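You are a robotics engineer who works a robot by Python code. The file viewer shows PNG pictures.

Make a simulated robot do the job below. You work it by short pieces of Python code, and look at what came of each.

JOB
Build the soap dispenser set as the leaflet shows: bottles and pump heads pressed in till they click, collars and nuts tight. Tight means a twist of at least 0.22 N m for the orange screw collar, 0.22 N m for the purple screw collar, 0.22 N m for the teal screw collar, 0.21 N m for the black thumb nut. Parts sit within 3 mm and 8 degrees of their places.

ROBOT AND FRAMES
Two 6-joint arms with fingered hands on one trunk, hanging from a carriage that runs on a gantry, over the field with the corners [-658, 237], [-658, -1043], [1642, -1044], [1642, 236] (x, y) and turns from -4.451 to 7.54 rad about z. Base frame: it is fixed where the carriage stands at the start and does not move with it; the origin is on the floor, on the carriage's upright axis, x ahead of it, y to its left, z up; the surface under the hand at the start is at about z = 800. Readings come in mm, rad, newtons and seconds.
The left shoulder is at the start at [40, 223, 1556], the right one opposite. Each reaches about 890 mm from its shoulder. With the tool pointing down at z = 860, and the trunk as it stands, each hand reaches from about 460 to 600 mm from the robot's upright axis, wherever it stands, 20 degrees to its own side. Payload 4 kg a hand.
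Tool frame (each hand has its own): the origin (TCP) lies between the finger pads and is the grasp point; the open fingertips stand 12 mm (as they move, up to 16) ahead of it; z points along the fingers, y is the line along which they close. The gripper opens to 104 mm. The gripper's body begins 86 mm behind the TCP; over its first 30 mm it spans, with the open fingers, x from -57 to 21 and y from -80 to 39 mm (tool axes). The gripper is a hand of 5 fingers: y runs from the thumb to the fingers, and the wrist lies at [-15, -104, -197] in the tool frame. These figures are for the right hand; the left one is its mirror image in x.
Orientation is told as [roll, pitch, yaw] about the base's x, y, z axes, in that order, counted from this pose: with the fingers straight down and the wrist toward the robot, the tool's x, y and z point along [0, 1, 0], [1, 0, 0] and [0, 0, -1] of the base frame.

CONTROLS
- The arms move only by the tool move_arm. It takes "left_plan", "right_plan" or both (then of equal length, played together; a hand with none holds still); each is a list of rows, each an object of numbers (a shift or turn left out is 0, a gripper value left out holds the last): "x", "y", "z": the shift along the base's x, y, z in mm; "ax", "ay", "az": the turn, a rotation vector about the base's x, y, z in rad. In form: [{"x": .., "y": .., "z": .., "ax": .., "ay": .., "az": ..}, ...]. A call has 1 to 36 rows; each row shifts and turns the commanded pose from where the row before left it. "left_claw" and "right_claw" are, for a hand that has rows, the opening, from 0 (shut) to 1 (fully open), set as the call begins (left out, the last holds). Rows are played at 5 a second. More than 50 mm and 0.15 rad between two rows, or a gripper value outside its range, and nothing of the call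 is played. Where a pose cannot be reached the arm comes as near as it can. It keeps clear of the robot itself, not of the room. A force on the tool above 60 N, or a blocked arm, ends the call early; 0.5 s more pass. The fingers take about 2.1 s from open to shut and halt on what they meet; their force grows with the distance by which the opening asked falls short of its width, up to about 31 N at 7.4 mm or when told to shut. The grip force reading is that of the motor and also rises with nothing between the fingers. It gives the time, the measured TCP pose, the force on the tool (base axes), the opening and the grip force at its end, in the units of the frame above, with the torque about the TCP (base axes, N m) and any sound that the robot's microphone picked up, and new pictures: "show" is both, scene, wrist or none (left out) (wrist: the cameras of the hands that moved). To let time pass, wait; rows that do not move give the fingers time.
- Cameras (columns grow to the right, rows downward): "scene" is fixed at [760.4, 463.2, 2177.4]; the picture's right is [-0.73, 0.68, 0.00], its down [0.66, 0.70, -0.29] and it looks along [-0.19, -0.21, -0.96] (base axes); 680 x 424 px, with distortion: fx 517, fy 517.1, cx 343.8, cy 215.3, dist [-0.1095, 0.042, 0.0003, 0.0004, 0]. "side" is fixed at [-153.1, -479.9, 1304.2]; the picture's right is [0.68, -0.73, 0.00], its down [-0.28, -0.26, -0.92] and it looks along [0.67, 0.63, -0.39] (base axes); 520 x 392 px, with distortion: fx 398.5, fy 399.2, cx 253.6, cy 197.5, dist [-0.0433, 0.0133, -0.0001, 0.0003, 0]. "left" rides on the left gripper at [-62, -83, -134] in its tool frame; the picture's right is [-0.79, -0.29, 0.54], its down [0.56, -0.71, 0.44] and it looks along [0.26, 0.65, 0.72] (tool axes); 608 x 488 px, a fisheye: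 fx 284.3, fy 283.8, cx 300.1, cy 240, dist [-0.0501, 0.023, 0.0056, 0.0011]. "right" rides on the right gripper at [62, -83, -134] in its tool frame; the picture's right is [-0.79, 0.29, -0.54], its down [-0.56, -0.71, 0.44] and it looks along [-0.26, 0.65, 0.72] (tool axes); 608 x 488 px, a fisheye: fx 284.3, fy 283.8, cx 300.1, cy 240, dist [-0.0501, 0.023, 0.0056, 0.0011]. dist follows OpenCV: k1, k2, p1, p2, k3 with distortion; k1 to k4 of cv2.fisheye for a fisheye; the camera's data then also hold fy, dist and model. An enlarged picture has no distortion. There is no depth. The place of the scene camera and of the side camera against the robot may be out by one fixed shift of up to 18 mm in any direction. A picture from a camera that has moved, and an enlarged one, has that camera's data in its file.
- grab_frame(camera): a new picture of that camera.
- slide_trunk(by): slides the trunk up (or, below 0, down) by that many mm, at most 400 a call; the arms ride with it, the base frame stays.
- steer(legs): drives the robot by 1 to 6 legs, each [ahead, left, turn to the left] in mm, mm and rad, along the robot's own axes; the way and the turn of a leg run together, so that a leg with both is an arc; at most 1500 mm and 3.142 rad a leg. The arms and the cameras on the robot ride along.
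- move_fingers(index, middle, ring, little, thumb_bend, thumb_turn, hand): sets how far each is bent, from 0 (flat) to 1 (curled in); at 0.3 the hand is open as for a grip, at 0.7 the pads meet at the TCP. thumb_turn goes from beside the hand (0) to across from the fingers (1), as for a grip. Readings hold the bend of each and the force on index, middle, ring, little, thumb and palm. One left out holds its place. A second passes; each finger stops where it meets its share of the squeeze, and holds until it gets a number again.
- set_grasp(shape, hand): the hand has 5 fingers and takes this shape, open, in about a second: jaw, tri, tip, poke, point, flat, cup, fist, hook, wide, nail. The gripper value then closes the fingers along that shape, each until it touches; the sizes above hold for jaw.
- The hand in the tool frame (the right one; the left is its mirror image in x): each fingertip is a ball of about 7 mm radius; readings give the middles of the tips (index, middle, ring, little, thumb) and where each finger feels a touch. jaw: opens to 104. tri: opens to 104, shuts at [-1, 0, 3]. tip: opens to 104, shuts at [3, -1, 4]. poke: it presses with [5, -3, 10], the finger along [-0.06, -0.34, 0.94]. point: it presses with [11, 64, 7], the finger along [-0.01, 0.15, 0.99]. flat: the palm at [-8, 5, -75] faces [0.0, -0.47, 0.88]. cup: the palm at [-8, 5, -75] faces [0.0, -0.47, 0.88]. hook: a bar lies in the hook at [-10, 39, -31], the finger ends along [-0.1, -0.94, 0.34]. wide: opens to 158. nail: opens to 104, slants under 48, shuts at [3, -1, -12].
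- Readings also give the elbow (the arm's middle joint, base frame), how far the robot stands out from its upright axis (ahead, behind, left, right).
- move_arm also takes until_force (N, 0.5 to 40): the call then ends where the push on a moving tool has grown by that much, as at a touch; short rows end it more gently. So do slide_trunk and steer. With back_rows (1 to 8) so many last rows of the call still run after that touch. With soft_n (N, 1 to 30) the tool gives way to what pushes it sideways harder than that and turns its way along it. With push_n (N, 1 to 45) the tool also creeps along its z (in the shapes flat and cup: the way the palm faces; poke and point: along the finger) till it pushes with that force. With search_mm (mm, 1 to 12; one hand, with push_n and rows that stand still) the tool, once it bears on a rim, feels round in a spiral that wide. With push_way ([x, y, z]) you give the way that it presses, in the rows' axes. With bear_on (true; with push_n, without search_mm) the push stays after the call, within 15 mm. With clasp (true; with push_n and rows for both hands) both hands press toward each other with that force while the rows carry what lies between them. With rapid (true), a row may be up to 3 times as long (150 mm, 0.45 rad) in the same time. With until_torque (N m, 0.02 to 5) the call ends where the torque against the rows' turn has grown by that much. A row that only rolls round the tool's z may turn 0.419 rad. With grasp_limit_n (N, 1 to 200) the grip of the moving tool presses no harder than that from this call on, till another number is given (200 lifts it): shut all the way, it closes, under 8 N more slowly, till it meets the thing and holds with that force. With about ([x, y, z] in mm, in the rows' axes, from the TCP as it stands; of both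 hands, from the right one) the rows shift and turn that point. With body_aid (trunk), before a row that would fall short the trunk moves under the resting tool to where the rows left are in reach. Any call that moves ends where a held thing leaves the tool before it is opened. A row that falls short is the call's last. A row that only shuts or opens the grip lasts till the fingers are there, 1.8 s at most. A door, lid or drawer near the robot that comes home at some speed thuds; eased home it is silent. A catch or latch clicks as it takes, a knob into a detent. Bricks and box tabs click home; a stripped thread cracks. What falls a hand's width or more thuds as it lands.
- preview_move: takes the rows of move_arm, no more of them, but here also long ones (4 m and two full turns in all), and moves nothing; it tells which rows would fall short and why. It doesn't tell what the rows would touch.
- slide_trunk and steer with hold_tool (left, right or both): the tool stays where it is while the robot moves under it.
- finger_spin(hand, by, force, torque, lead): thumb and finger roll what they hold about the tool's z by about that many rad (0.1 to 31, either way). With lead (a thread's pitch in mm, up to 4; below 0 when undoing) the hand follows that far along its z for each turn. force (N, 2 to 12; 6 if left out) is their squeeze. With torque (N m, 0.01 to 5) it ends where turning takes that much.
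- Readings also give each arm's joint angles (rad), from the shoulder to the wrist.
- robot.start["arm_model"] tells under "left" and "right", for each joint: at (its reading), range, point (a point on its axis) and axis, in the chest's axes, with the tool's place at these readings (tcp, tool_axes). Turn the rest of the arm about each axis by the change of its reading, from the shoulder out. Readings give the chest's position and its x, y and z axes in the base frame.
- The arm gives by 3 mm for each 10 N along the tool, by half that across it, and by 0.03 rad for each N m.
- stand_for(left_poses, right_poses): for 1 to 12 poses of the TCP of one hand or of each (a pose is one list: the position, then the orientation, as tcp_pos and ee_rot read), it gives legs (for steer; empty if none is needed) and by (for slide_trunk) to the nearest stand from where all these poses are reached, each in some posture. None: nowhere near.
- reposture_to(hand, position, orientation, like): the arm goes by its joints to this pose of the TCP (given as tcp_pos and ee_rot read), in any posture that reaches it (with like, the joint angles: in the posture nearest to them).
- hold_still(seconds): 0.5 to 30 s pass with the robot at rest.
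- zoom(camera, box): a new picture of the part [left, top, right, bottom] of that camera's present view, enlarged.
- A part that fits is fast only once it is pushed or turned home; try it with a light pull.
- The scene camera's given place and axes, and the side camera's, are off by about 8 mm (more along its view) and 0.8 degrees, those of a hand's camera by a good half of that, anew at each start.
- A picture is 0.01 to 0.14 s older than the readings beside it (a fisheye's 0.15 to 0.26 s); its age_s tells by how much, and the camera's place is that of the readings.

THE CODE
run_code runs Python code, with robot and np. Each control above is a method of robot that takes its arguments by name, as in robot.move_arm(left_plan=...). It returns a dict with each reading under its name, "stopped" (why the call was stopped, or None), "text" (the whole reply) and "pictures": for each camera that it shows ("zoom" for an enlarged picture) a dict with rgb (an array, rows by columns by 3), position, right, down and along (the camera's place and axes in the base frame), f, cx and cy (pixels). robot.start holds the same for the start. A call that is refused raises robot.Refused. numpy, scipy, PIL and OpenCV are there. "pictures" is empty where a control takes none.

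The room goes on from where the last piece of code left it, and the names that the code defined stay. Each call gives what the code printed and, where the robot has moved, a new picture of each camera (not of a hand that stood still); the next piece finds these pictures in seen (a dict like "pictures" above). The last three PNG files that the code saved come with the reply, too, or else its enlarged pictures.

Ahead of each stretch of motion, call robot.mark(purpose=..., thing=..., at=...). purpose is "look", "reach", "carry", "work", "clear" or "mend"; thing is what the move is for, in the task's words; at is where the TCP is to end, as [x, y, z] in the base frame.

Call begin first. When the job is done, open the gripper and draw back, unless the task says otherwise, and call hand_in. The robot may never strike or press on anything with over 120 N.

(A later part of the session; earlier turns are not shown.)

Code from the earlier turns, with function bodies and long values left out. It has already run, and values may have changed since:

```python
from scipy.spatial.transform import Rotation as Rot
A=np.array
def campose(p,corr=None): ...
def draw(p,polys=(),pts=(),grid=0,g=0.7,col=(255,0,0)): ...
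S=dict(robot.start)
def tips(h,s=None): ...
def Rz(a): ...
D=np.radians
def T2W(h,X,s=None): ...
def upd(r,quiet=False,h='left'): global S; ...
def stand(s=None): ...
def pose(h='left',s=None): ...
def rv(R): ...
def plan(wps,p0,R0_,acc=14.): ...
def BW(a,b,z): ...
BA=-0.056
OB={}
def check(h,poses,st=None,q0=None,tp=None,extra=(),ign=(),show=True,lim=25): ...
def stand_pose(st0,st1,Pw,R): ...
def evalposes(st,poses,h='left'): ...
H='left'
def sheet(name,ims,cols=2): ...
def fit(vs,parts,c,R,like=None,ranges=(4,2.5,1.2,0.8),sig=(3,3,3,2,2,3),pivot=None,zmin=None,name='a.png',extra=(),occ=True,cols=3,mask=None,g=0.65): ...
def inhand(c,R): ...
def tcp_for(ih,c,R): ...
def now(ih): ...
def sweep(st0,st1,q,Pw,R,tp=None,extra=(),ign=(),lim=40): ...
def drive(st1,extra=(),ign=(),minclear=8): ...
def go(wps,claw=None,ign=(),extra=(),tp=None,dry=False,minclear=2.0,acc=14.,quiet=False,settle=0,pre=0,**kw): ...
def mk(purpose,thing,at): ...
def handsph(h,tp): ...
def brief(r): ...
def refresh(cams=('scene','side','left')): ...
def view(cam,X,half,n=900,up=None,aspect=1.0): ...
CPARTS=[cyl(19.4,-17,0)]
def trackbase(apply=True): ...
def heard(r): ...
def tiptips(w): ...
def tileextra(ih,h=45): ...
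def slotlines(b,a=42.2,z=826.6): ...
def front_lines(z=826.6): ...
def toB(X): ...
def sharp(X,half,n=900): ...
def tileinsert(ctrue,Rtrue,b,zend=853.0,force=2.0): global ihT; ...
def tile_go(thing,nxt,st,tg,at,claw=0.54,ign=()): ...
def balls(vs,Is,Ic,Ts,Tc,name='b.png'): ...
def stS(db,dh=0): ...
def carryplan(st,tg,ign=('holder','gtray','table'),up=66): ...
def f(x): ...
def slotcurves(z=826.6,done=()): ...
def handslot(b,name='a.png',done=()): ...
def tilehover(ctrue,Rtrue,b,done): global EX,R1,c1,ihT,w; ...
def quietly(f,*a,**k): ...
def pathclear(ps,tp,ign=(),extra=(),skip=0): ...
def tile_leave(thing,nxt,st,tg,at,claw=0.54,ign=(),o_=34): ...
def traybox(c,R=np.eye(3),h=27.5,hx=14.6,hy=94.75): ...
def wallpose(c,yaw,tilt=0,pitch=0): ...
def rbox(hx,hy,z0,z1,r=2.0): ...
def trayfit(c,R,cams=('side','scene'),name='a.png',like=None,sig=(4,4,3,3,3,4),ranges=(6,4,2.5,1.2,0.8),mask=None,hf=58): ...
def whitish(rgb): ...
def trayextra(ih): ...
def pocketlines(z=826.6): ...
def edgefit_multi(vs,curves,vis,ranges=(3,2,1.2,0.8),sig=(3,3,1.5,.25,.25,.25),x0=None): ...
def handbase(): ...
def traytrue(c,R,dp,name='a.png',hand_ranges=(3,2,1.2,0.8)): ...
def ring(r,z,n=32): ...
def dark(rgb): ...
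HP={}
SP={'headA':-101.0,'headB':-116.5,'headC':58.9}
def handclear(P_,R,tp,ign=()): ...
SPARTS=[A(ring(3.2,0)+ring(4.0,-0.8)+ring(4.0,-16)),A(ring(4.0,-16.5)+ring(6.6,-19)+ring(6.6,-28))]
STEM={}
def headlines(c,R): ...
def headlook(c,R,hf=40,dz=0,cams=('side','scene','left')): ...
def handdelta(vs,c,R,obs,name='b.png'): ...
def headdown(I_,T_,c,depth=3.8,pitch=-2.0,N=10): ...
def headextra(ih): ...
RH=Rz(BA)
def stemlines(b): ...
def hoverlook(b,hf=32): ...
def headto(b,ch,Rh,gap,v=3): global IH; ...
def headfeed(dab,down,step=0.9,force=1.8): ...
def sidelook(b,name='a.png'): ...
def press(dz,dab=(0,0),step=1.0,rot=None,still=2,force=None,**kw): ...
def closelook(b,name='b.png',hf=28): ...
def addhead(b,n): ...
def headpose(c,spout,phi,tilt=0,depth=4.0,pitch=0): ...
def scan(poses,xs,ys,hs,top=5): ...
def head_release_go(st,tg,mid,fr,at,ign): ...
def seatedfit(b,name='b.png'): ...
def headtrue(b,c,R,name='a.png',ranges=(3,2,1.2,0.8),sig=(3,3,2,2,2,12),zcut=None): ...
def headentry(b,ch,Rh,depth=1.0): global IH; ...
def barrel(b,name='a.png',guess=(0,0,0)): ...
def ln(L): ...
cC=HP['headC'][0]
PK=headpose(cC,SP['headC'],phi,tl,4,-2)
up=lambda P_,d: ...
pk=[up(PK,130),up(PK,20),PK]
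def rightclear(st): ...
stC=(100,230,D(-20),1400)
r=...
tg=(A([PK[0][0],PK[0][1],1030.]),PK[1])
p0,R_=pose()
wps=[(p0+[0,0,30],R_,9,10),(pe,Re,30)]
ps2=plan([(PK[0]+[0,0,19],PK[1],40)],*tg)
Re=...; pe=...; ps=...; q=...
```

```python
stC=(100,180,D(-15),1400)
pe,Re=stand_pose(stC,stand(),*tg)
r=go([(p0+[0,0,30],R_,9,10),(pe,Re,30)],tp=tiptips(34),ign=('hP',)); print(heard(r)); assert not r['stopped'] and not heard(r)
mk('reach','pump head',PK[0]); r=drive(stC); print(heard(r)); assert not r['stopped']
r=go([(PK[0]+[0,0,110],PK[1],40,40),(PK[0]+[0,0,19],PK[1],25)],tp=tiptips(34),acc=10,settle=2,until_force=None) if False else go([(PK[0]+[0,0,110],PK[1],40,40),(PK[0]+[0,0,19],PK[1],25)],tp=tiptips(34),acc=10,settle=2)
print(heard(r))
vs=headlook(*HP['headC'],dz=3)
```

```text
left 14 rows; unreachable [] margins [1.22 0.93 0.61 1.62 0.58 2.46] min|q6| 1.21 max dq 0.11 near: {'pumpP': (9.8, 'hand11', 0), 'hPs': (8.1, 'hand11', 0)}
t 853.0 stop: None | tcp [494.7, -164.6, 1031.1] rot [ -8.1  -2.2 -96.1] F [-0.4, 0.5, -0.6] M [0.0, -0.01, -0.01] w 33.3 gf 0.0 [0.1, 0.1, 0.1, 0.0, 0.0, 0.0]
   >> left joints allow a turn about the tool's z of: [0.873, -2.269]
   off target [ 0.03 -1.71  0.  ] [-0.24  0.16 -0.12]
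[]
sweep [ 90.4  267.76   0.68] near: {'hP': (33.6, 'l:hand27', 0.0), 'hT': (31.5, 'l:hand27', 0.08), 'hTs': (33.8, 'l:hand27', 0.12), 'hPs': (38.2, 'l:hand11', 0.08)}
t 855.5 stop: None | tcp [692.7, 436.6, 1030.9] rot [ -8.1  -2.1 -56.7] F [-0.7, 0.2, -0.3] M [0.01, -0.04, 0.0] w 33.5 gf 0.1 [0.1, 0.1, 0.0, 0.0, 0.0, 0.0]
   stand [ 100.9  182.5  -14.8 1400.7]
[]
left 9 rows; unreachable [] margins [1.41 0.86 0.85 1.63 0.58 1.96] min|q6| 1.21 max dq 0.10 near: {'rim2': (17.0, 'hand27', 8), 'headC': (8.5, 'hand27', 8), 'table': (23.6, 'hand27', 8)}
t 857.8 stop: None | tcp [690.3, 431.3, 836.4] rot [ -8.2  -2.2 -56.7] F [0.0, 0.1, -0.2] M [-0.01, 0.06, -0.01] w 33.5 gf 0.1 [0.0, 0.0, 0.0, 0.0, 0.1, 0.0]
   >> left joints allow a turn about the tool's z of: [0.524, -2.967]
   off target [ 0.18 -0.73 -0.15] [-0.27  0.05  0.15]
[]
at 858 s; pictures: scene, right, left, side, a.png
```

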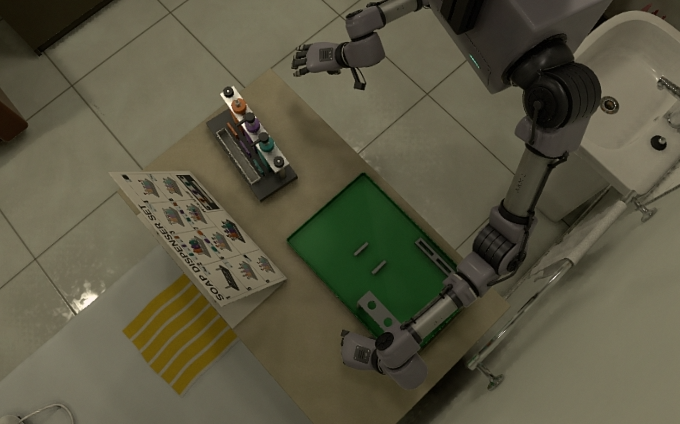

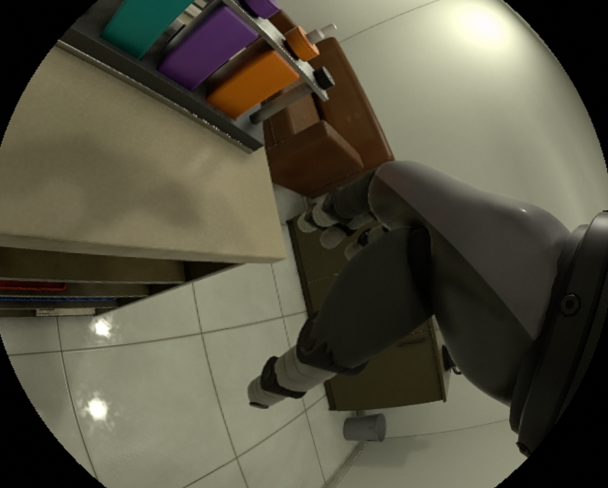

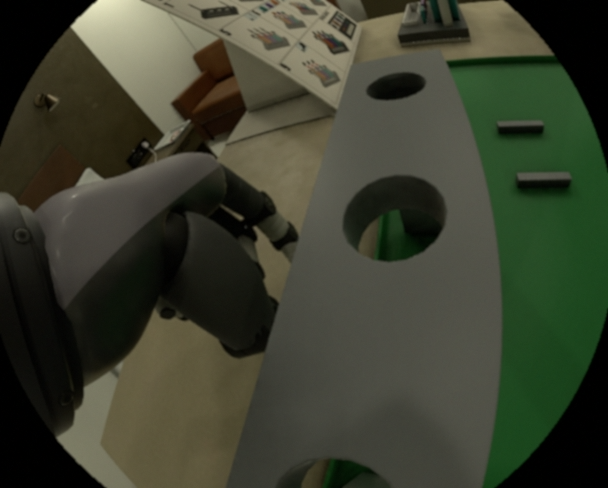

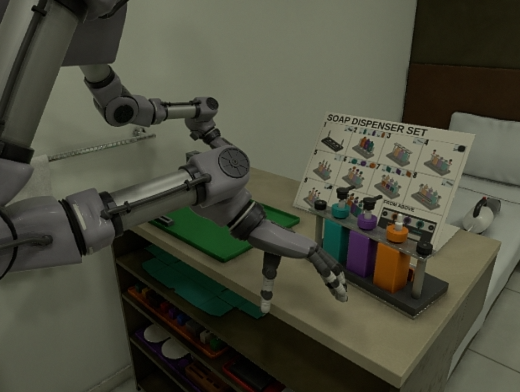

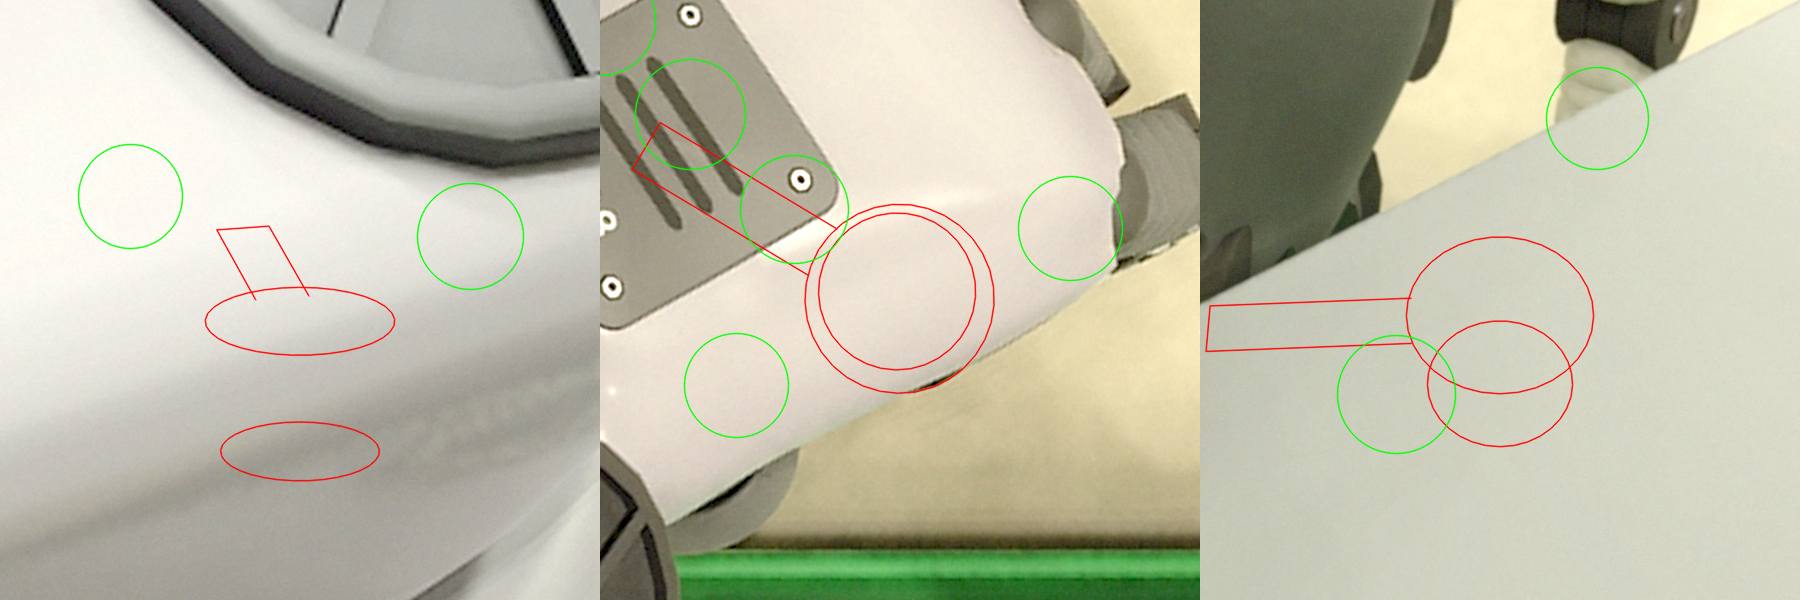

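```python
for k in ('rack','rleg1','rleg2','blk1','blk2'): print(k,OB[k][0],OB[k][1],np.degrees(np.arctan2(OB[k][2][1,0],OB[k][2][0,0])))
c=OB['rack'][0]; 
sheet('a.png',[draw(view('scene',c+[-40,-40,0],150,800),[],grid=50,g=0.6),draw(view('left',c+[0,-15,5],110,800),[],grid=50,g=0.6)],2)
print(campose(view('left',c,30,100))[0])
```

```text
rack [614.6 450.3 921.5] [20.  85.   6.5] 0.0
rleg1 [614.6 368.5 860.5] [20.   3.2 55.5] 0.0
rleg2 [614.6 532.  860.5] [20.   3.2 55.5] 0.0
blk1 [518.6 262.  810.5] [25.   3.5  5.5] 0.0
blk2 [518.6 331.  810.5] [25.   3.5  5.5] 0.0
[604.21 484.89 970.32]
at 858 s; pictures: a.png
```

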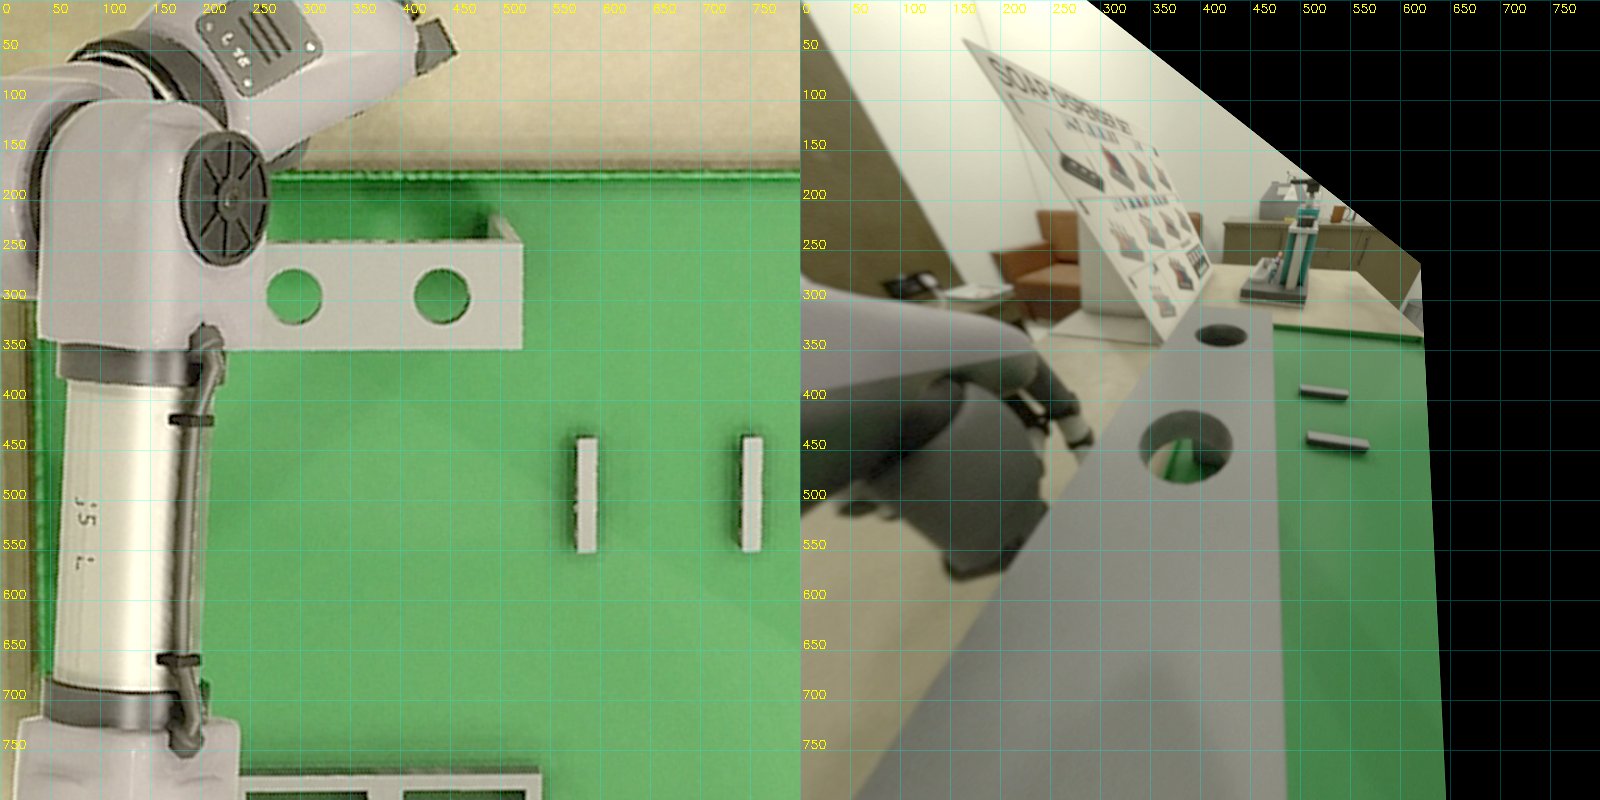

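```python
for i,(X,r_) in enumerate(handsph(H,S['left_fingertips'])[:6]): print(i,X,r_,T2W(H,X))
pr,Rr=pose('right'); cr=pr+Rr@A([62,-83,-134.]); print('right cam',cr)
cl=campose(view('left',OB['rack'][0],30,100))[0]
sheet('a.png',[draw(view('scene',cr,60,600),[],[cr],grid=50,g=0.5),draw(view('side',cr,70,600),[],[cr],grid=50,g=0.5),draw(view('side',cl,90,600),[],[cl],grid=50,g=0.5)],3)
HOLE=[A(ring(11,0,48))]
hs=[]
for y in (390.5,450.3):
    c_,_=quietly(fit,[view('scene',A([614.6,y,928]),22,500)],HOLE,A([614.6,y,928.]),np.eye(3),sig=(3,3,.02,.02,.02,.02),occ=False,name='b.png',ranges=(3,1.5,0.8)); hs.append(c_); print(c_)
for c_ in hs:
    c2,_=quietly(fit,[view('left',c_,22,500)],HOLE,c_,np.eye(3),sig=(3,3,3,.02,.02,.02),occ=False,name='c.png',ranges=(4,2.5,1.5,0.8)); print('hand camera sees',c2,'-> true minus read',c_-c2)
```

```text
0 [ -65.  -92. -145.] 20 [600.1  488.96 985.58]
1 [ -35.  -85. -148.] 10 [629.14 499.63 984.54]
2 [  15.  -71. -153.] 37 [678.82 515.46 982.9 ]
3 [  15. -104. -197.] 46 [ 665.02  547.83 1025.16]
4 [  15.  -47. -121.] 32 [688.85 491.91 952.16]
5 [   2.  -15. -100.] 22 [693.56 455.88 934.45]
right cam [268.33 -35.25 989.56]
[614.64 394.96 928.  ]
[614.12 450.55 928.  ]
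hand camera sees [614.75 391.37 924.68] -> true minus read [-0.12  3.6   3.32]
hand camera sees [614.87 449.49 925.32] -> true minus read [-0.76  1.07  2.68]
at 858 s; pictures: a.png, b.png, c.png
```

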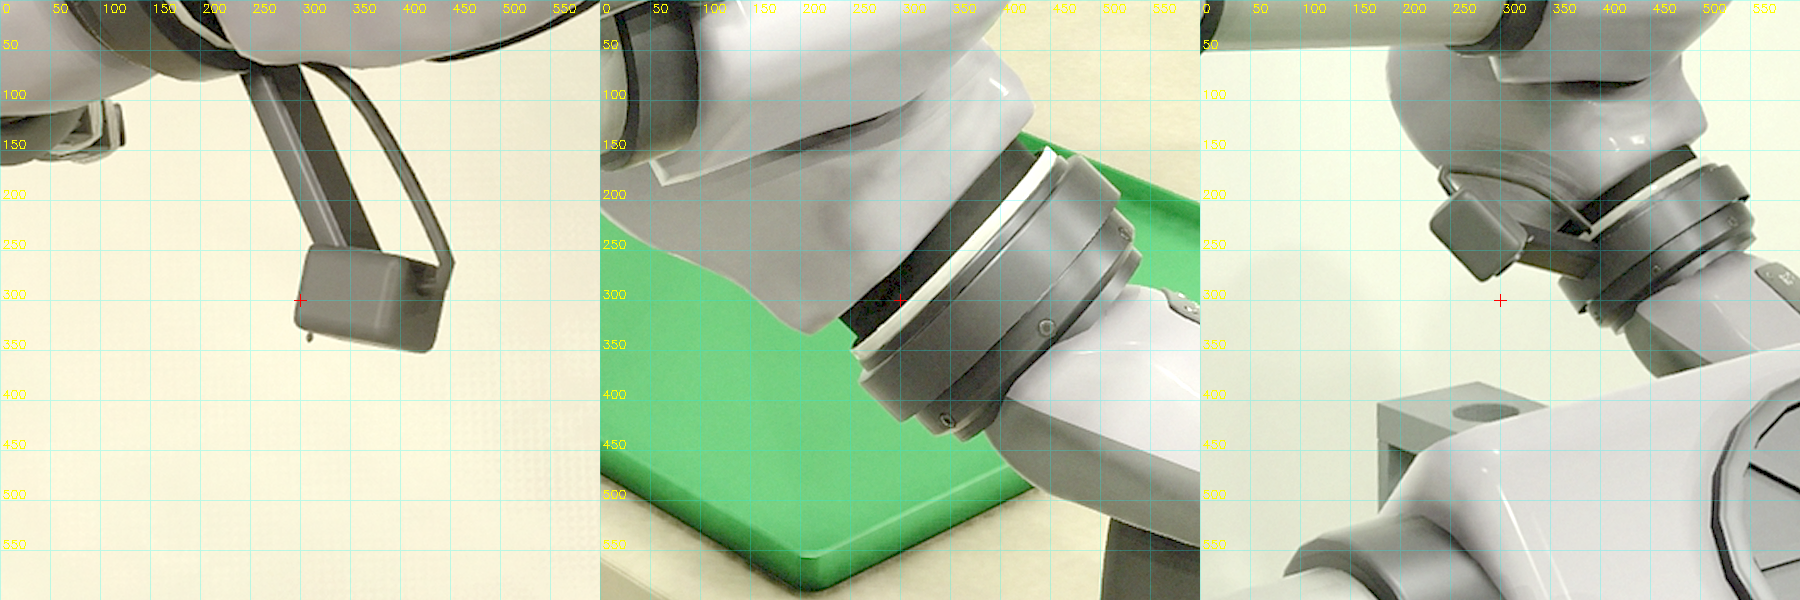

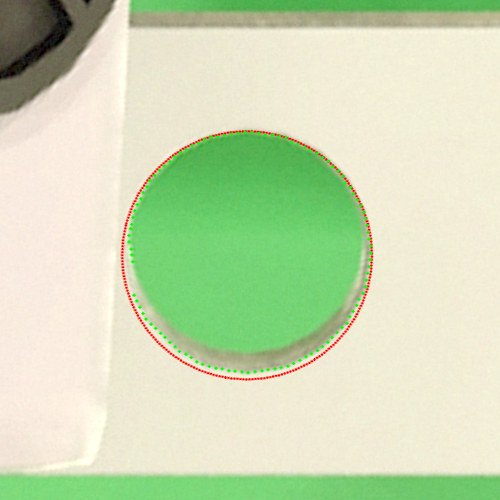

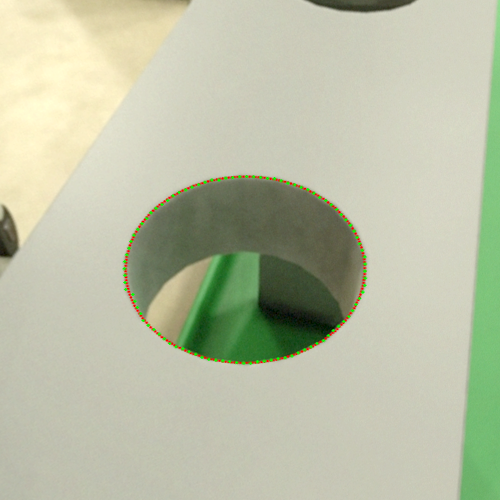

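```python
p0,R_=pose(); T=tips('left'); dl=A([0.1,-0.3,0.5])
print('open tips - head',T[0]+dl-cC,T[4]+dl-cC,'mid',(T[0]+T[4])/2+dl-cC, S['left_fingertips'])
Ic=T2W(H,A([-7,15.2,4.4]))+dl-cC; Tc=T2W(H,A([0.3,-18,2.8]))+dl-cC; print('closed',Ic,Tc,'mid',(Ic+Tc)/2)
m=(Ic+Tc)/2; sd=Rz(D(SP['headC']))
print('thumb in spout axes',sd.T@(Tc-m),'open',sd.T@(T[4]+dl-cC-m))
```

```text
open tips - head [ 10.09 -22.72  16.08] [-10.63  21.45  14.86] mid [-0.27 -0.64 15.47] [[-7.4, 23.2, 4.1], [9.7, -3.2, -46.6], [26.1, -7.2, -55.9], [41.6, -9.9, -62.3], [-0.6, -25.1, 2.5]]
closed [  6.   -15.86  15.42] [-6.02 15.97 14.7 ] mid [-0.01  0.05 15.06]
thumb in spout axes [10.52 13.36 -0.36] open [12.83 20.15 -0.2 ]
at 858 s; pictures: none, as the robot has not moved
```

```python
r=headdown(Ic+cC,Tc+cC,cC,depth=3.6,pitch=0,N=11)
print(S['left_touch'],S['left_finger forces'])
IH=(A([-3.3,-1.0,-0.6]),inhand(*HP['headC'])[1]); print('in hand by geometry',inhand(*HP['headC'])[0])
```

```text
left 5 rows; unreachable [] margins [1.49 0.84 0.97 1.76 0.8  1.89] min|q6| 1.18 max dq 0.02 near: {'table': (5.2, 'hand27', 4), 'gtray': (14.6, 'hand27', 4), 'rim2': (10.6, 'hand27', 4), 'headC': (0.6, 'hand27', 3), 'rack': (18.9, 'hand0', 4)}
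t 860.0 stop: None | tcp [689.1, 431.5, 818.4] rot [ -8.1  -2.  -56.6] F [0.4, -0.1, 0.2] M [-0.03, -0.01, 0.0] w 33.5 gf 0.1 [0.0, 0.0, 0.1, 0.1, 0.0, 0.0]
   >> left joints allow a turn about the tool's z of: [0.349, -2.793]
   off target [-1.21  0.25  0.66] [ 0.21 -0.    0.06]
t 860.0 yaw -56.6 z 818.4 toolF [ 0.25  0.31 -0.23] Mz 0.0 w 33.5 [0.0, 0.0, 0.1, 0.1, 0.0, 0.0] |  []
t 861.3 yaw -56.6 z 818.2 toolF [ 0.48 -0.53  0.01] Mz 0.02 w 19.1 [10.2, 0.0, 0.0, 0.0, 10.0, 0.0] |  []
[[-7.3, 14.2, 4.3], [10.6, -3.9, -49.9], [25.2, -6.8, -59.9], [42.7, -9.9, -64.9], [0.5, -18.7, 3.3]]
[[-5.4, 9.7, 4.0], None, None, None, [1.2, -14.0, 4.1]] [10.2, 0.0, 0.0, 0.0, 10.0, 0.0]
in hand by geometry [-3.02  0.19 -0.07]
at 861 s; pictures: scene, left, side
```

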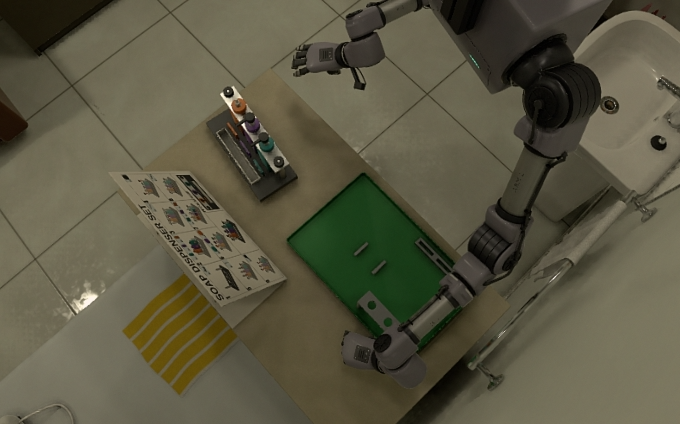

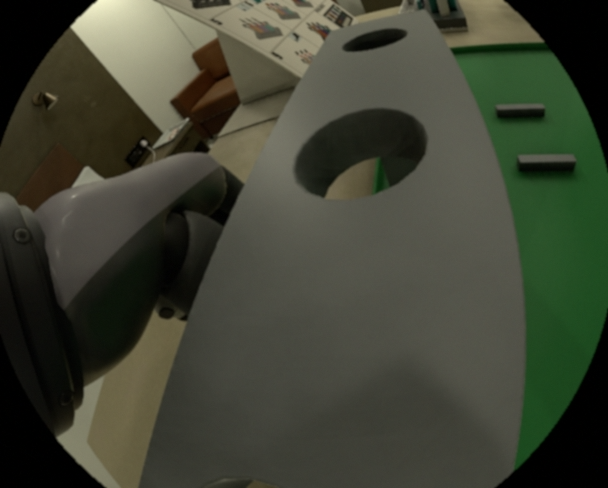

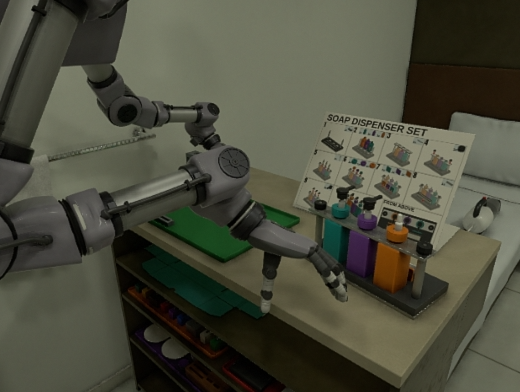

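```python
OB.pop('headC',None)
IH=(A([-3.2,-1.2,-0.2]),inhand(*HP['headC'])[1]); EX=headextra(IH)
tgO=tcp_for(IH,STEM[-68]+[0,0,52],RH)
p0,R_=pose()
for x,y,h in [(0,160,-72),(0,180,-76),(-20,150,-72),(20,190,-78),(-30,130,-70),(0,200,-80)]:
    st=(x,y,D(h),1400); pe,Re=stand_pose(st,stand(),*tgO)
    ps=plan([(p0+[0,0,140],R_,32,40),(pe,Re,32)],p0,R_,8); w,bad,q=pathclear(ps,S['left_fingertips'],extra=EX,skip=3)
    print(x,y,h,np.round(pe),np.round(np.degrees(rv(Re@R_.T))),len(ps),w,bad,evalposes(st,[tgO,tcp_for(IH,STEM[-68]+[0,0,8],RH)])); sweep(stand(),st,q,pe,Re,extra=EX,lim=70)
```

```text
0 160 -72 [ 703.  407. 1031.] [-0.  0. -9.] 10 (30.5, 'rack', 'hand28', 3) 0 [0.41 0.47]
sweep [-60.46 -89.38  -1.  ] near: {'hTs': (37.9, 'l:held', 0.79), 'hT': (53.0, 'l:held', 0.83), 'pumpT': (65.2, 'l:held', 0.83), 'hP': (28.5, 'l:held', 0.92), 'hPs': (23.7, 'l:held', 0.88), 'pumpP': (40.2, 'l:held', 0.92), 'colPn': (63.1, 'l:held', 0.92), 'purpleN': (69.7, 'l:held', 0.92), 'pumpO': (30.6, 'l:held', 1.0), 'colOn': (61.4, 'l:held', 1.0), 'orangeN': (66.6, 'l:held', 1.0)}
0 180 -76 [ 703.  439. 1031.] [-0.  0. -5.] 10 (30.4, 'rack', 'hand29', 3) 0 [0.49 0.53]
sweep [-72.59 -77.26  -1.07] near: {'hTs': (41.3, 'l:held', 0.79), 'hT': (55.3, 'l:held', 0.83), 'hPs': (24.9, 'l:held', 0.88), 'pumpP': (41.1, 'l:held', 0.92), 'pumpT': (67.2, 'l:held', 0.83), 'hP': (29.6, 'l:held', 0.92), 'colPn': (63.6, 'l:held', 0.92), 'pumpO': (30.6, 'l:held', 1.0), 'colOn': (61.4, 'l:held', 1.0), 'orangeN': (66.6, 'l:held', 1.0)}
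-20 150 -72 [ 705.  430. 1031.] [-0.  0. -9.] 10 (30.4, 'rack', 'hand29', 3) 0 [0.42 0.48]
sweep [ -68.46 -111.29   -1.  ] near: {'hTs': (38.4, 'l:held', 0.79), 'pumpT': (64.8, 'l:held', 0.83), 'hT': (52.7, 'l:held', 0.83), 'hP': (28.6, 'l:held', 0.92), 'hPs': (24.1, 'l:held', 0.88), 'pumpP': (40.1, 'l:held', 0.92), 'colPn': (63.2, 'l:held', 0.92), 'purpleN': (69.7, 'l:held', 0.92), 'pumpO': (30.6, 'l:held', 1.0), 'colOn': (61.4, 'l:held', 1.0), 'orangeN': (66.6, 'l:held', 1.0)}
20 190 -78 [ 693.  438. 1031.] [-0.  0. -3.] 10 (30.1, 'rack', 'hand29', 3) 0 [0.53 0.57]
sweep [-64.55 -56.26  -1.1 ] near: {'hTs': (41.3, 'l:held', 0.79), 'hT': (55.4, 'l:held', 0.83), 'hPs': (24.9, 'l:held', 0.88), 'pumpP': (41.2, 'l:held', 0.92), 'pumpT': (67.4, 'l:held', 0.83), 'hP': (29.7, 'l:held', 0.92), 'colPn': (63.7, 'l:held', 0.92), 'pumpO': (30.6, 'l:held', 1.0), 'colOn': (61.4, 'l:held', 1.0), 'orangeN': (66.6, 'l:held', 1.0)}
-30 130 -70 [ 702.  428. 1031.] [ -0.   0. -11.] 10 (30.3, 'rack', 'hand29', 3) 0 [0.4  0.45]
sweep [ -63.86 -132.13   -0.96] near: {'hTs': (36.5, 'l:held', 0.79), 'hT': (50.9, 'l:held', 0.83), 'pumpT': (63.1, 'l:held', 0.83), 'hP': (28.0, 'l:held', 0.92), 'hPs': (23.7, 'l:held', 0.88), 'pumpP': (39.5, 'l:held', 0.92), 'colPn': (63.0, 'l:held', 0.92), 'purpleN': (69.4, 'l:held', 0.92), 'pumpO': (30.6, 'l:held', 1.0), 'colOn': (61.4, 'l:held', 1.0), 'orangeN': (66.6, 'l:held', 1.0)}
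0 200 -80 [ 702.  472. 1031.] [-0.  0. -1.] 11 (27.4, 'rack', 'hand29', 3) 0 [0.5  0.52]
sweep [-85.85 -65.96  -1.14] near: {'wall': (55.2, 'l:upper', 0.0), 'leaflet': (66.5, 'l:hand25', 0.38), 'hTs': (42.5, 'l:held', 0.83), 'hT': (58.1, 'l:held', 0.83), 'hPs': (25.3, 'l:held', 0.92), 'pumpP': (42.2, 'l:held', 0.92), 'pumpT': (69.7, 'l:held', 0.83), 'hP': (31.0, 'l:held', 0.92), 'pumpO': (30.6, 'l:held', 1.0), 'colPn': (64.3, 'l:held', 0.92), 'orangeN': (66.6, 'l:held', 1.0), 'colOn': (61.4, 'l:held', 1.0)}
at 861 s; pictures: none, as the robot has not moved
```

```python
stO=(20,190,D(-78),1400); pe,Re=stand_pose(stO,stand(),*tgO)
mk('carry','pump head',tcp_for(IH,STEM[-68]+[0,0,8.4],RH)[0])
r=go([(p0+[0,0,140],R_,32,40),(pe,Re,32)],acc=8,extra=EX,ign=('table','gtray')); print(heard(r)); assert not r['stopped'] and r['left_finger forces'][0]>5
r=drive(stO,extra=EX); print(heard(r)); assert not r['stopped']
refresh(); trackbase()
ch,Rh=now(IH); print(ch-STEM[-68]); ch,Rh=headtrue(-68,ch,Rh)
```

```text
left 10 rows; unreachable [] margins [1.4  0.85 0.87 1.6  0.53 1.93] min|q6| 1.20 max dq 0.11 near: {'rim2': (14.3, 'hand27', 0), 'rack': (22.8, 'hand4', 0)}
t 863.8 stop: None | tcp [694.0, 437.6, 1031.2] rot [ -8.1  -2.1 -59.9] F [0.6, -0.2, 0.3] M [0.03, 0.02, 0.02] w 19.0 gf 11.2 [10.9, 0.1, 0.0, 0.0, 10.7, 0.0]
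   >> left joints allow a turn about the tool's z of: [0.698, -2.443]
   off target [ 0.51 -0.18  0.19] [-0.1  -0.06 -0.15]
[]
sweep [-64.62 -56.34  -1.1 ] near: {'hPs': (25.1, 'l:held', 0.88), 'hP': (30.0, 'l:held', 0.92), 'pumpO': (30.8, 'l:held', 1.0)}
t 867.0 stop: None | tcp [515.9, -224.4, 1029.2] rot [  -8.1   -2.1 -123. ] F [-0.1, 0.0, -0.2] M [-0.03, -0.01, -0.04] w 19.0 gf 11.3 [10.8, 0.0, 0.0, 0.1, 10.6, 0.1]
   stand [  20.3  189.2  -77.9 1399.8]
[]
   base corners off [('side', 'bc1'), ('side', 'bc3'), ('scene', 'bc3'), ('side', 'bc4')] [[0.0, -0.0], [0.1, 0.1], [0.1, 0.2], [0.1, 0.2]]
[ 1.4  -0.07 50.88]
   hand camera shift right 1.86 (collar 1.82) up 1.55 | top - stem [ 1.7  -1.58 52.73] bottom - stem [ 1.56 -1.93 34.04] rpy [-1.06  0.46  1.18]
at 867 s; pictures: scene, right, left, side, a.png
```

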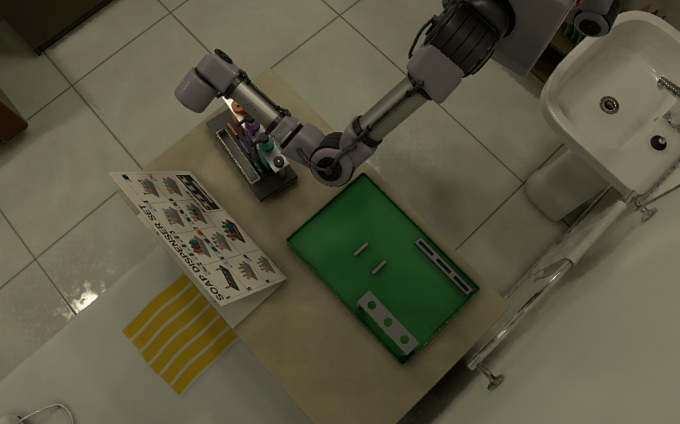

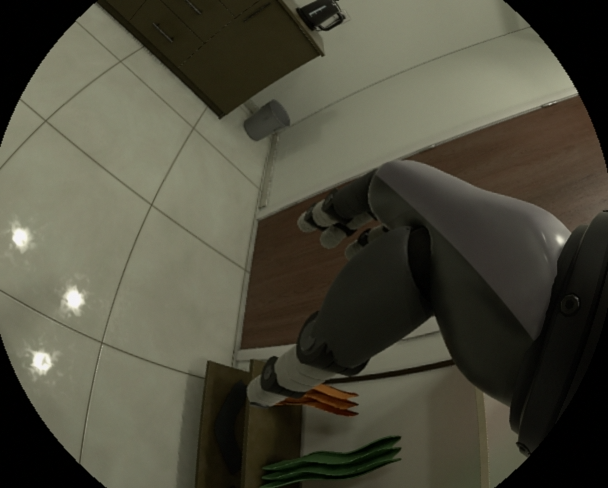

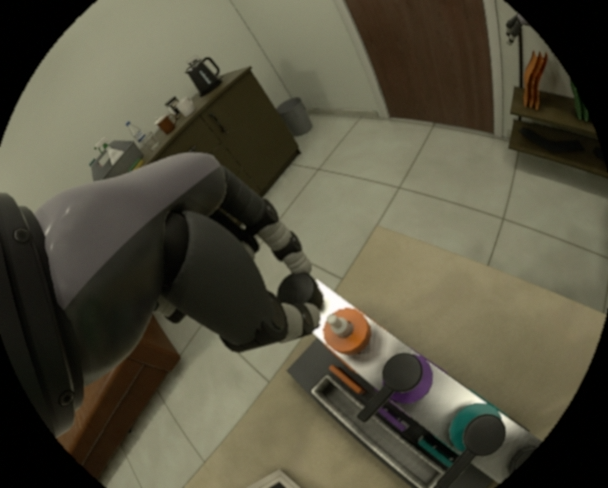

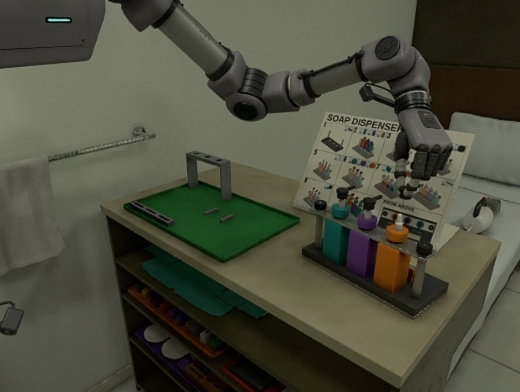

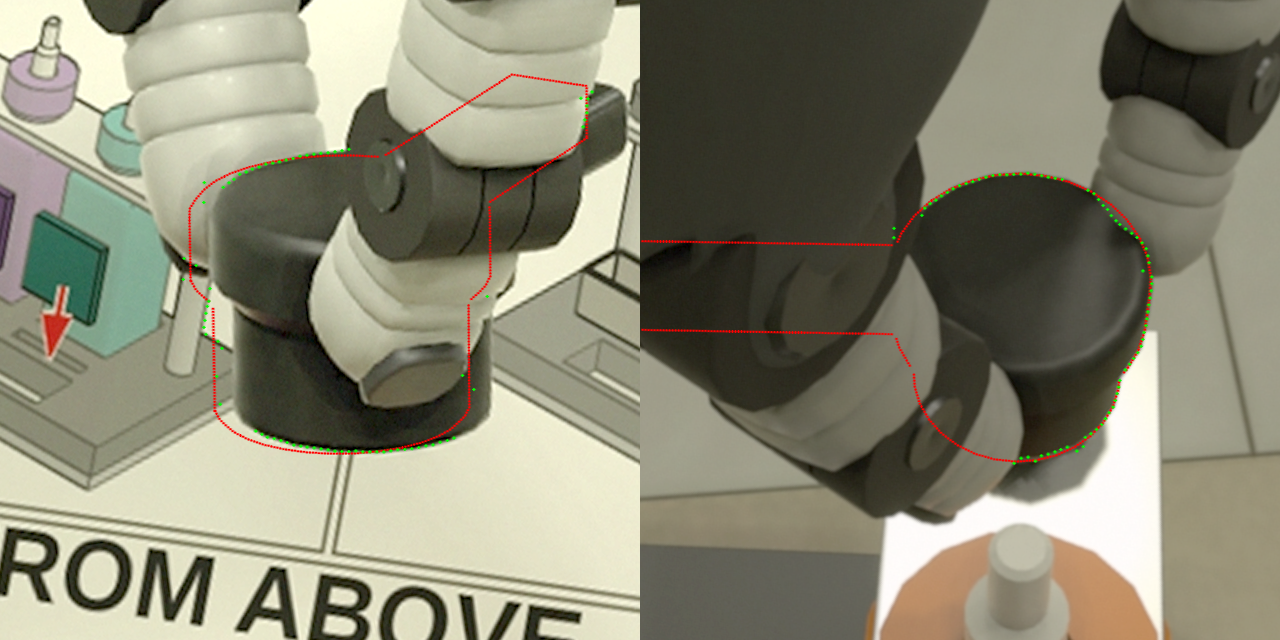

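```python
Cs=campose(view('side',ch,20,100))[0]; rs=np.cross(ch-Cs,[0,0,1.]); rs/=np.linalg.norm(rs); print(rs)
ch2,Rh2=headtrue(-68,ch+rs*2.0+[-0.7,0,0.3],Rz(D(-2))@RH,ranges=(1.5,1.0,0.7),sig=(2,2,2,1.5,1.5,6))
```

```text
[ 0.36 -0.93  0.  ]
   hand camera shift right 1.87 (collar 1.82) up 1.53 | top - stem [ 1.32 -4.17 53.47] bottom - stem [ 0.96 -4.07 34.78] rpy [ 0.3   1.12 -1.35]
at 867 s; pictures: a.png
```

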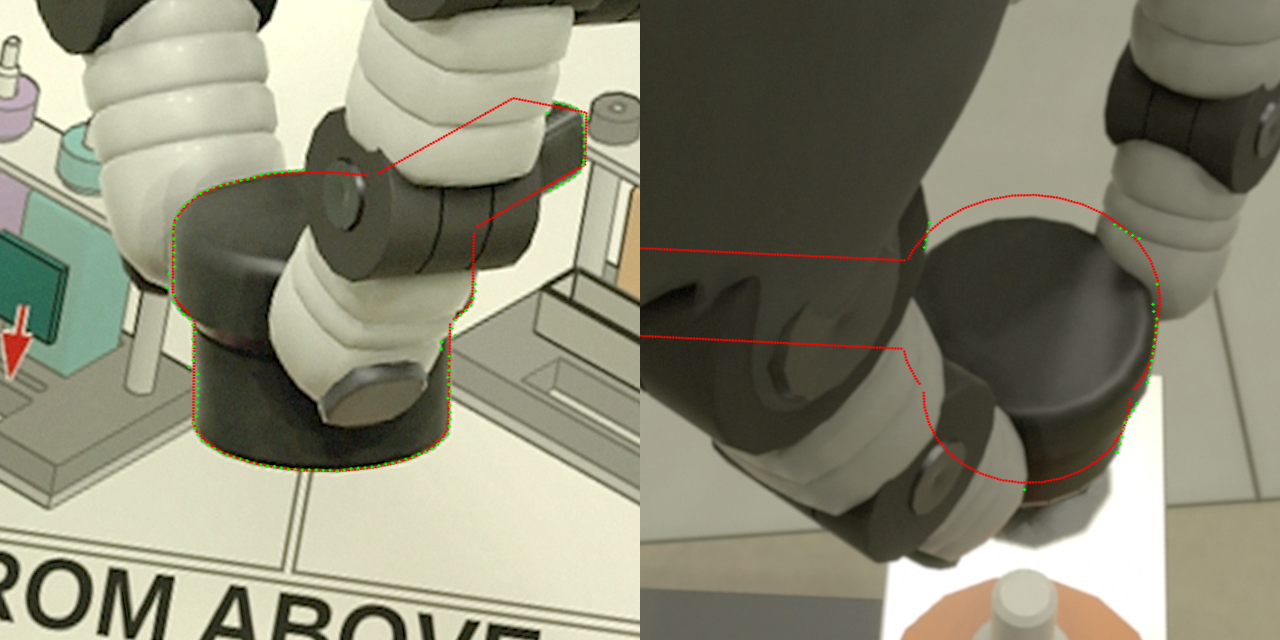

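```python
s=STEM[-68]; print([np.round([np.hypot(p[:,0],p[:,1]).max(),p[:,2].min(),p[:,2].max()],1) for p in SPARTS],[np.round([np.hypot(p[:,0],p[:,1]).max(),p[:,2].min(),p[:,2].max()],1) for p in CPARTS])
v1=view('side',s-[0,0,18],32,700); v2=view('left',s-[0,0,18],32,700)
col=[A(ring(18.5,0,12)+ring(18.5,0,12)[:1])+BW(0,-68,948.1)]
sheet('a.png',[draw(v1,stemlines(-68),g=0.6,grid=50),draw(v2,stemlines(-68),g=0.6,grid=50)],2)
print(v1['mmpp'],v2['mmpp'],campose(v2)[0]-s)
```

```text
[array([  4., -16.,   0.]), array([  6.6, -28. , -16.5])] [array([ 19.4, -17. ,   0. ])]
0.09142857142857143 0.09142857142857143 [ 17.61  97.59 184.21]
at 867 s; pictures: a.png
```

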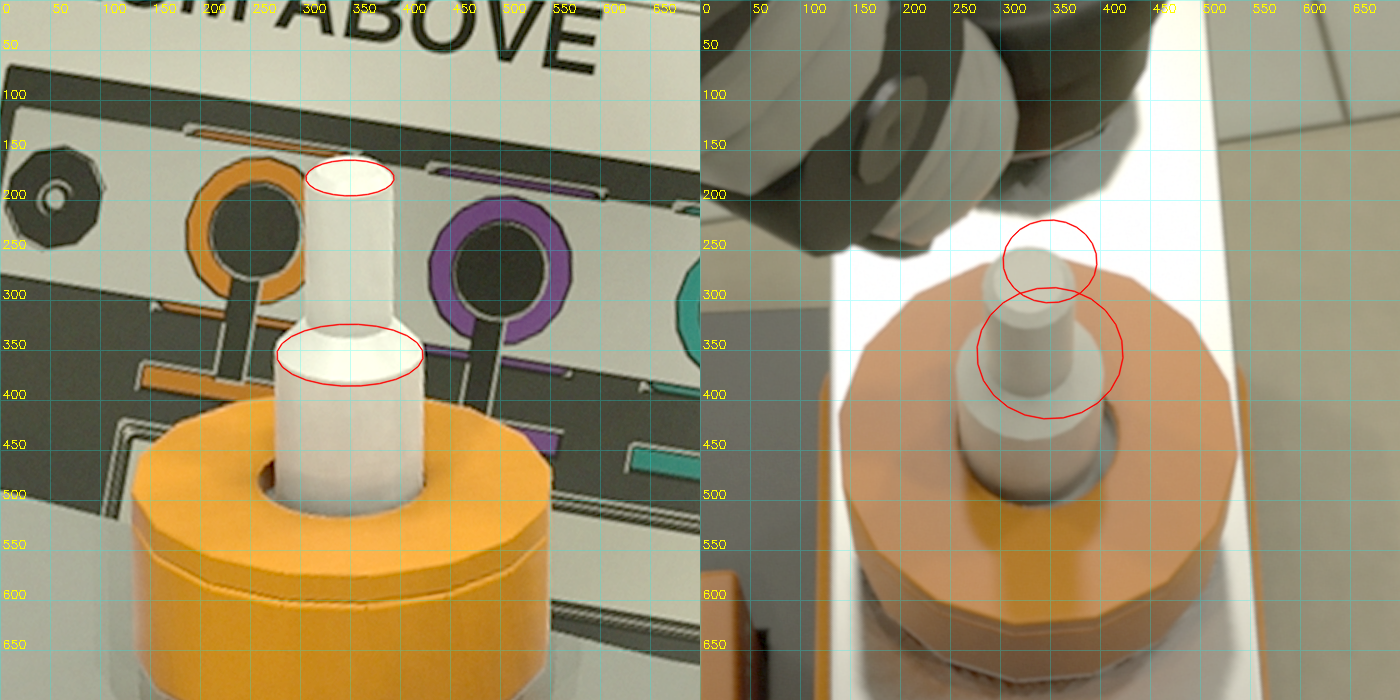

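```python
Rh0=Rz(BA)@Rot.from_euler('xyz',[0.2,0.6,-1.35],degrees=True).as_matrix()
ch0=STEM[-68]+Rz(BA)@A([1.5,-3.9,53.3])
IH=inhand(ch0,Rh0); print(IH[0])
r=go([(*tcp_for(IH,STEM[-68]+[0,0,18.7+3],RH),7)],acc=3,settle=3,minclear=-20); brief(r)
refresh(); ch,Rh=headtrue(-68,STEM[-68]+[0,0,21.7],RH,ranges=(2,1.2,0.8),sig=(2,2,2,1.5,1.5,4))
v1=view('side',s+[0,0,0],26,700); v2=view('left',s+[0,0,0],30,700)
sheet('b.png',[draw(v1,stemlines(-68),g=0.6,grid=50),draw(v2,stemlines(-68),g=0.5,grid=50)],2)
```

```text
[-1.71  2.46 -2.72]
left 6 rows; unreachable [] margins [1.41 1.08 0.88 1.61 0.54 2.35] min|q6| 1.41 max dq 0.01 near: {'pumpO': (9.0, 'hand11', 5)}
t 869.2 stop: None | tcp [514.3, -220.9, 998.5] rot [  -7.6   -2.1 -121.6] F [0.5, 0.0, -0.4] M [0.0, -0.01, -0.02] w 19.0 gf 11.4 [10.7, 0.0, 0.0, 0.1, 10.5, 0.0]
   >> left joints allow a turn about the tool's z of: [0.873, -2.618]
   off target [-0.62 -0.6   0.88] [0.01 0.13 0.1 ]
t 869.2 yaw -121.6 z 998.5 toolF [ 0.47 -0.28  0.33] Mz -0.02 w 19.0 [10.7, 0.0, 0.0, 0.1, 10.5, 0.0] |  []
   hand camera shift right -0.06 (collar 0.19) up 1.28 | top - stem [ 1.65  1.   21.38] bottom - stem [1.5  1.   2.68] rpy [-0.02  0.45 -0.44]
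at 869 s; pictures: scene, left, side, a.png, b.png
```

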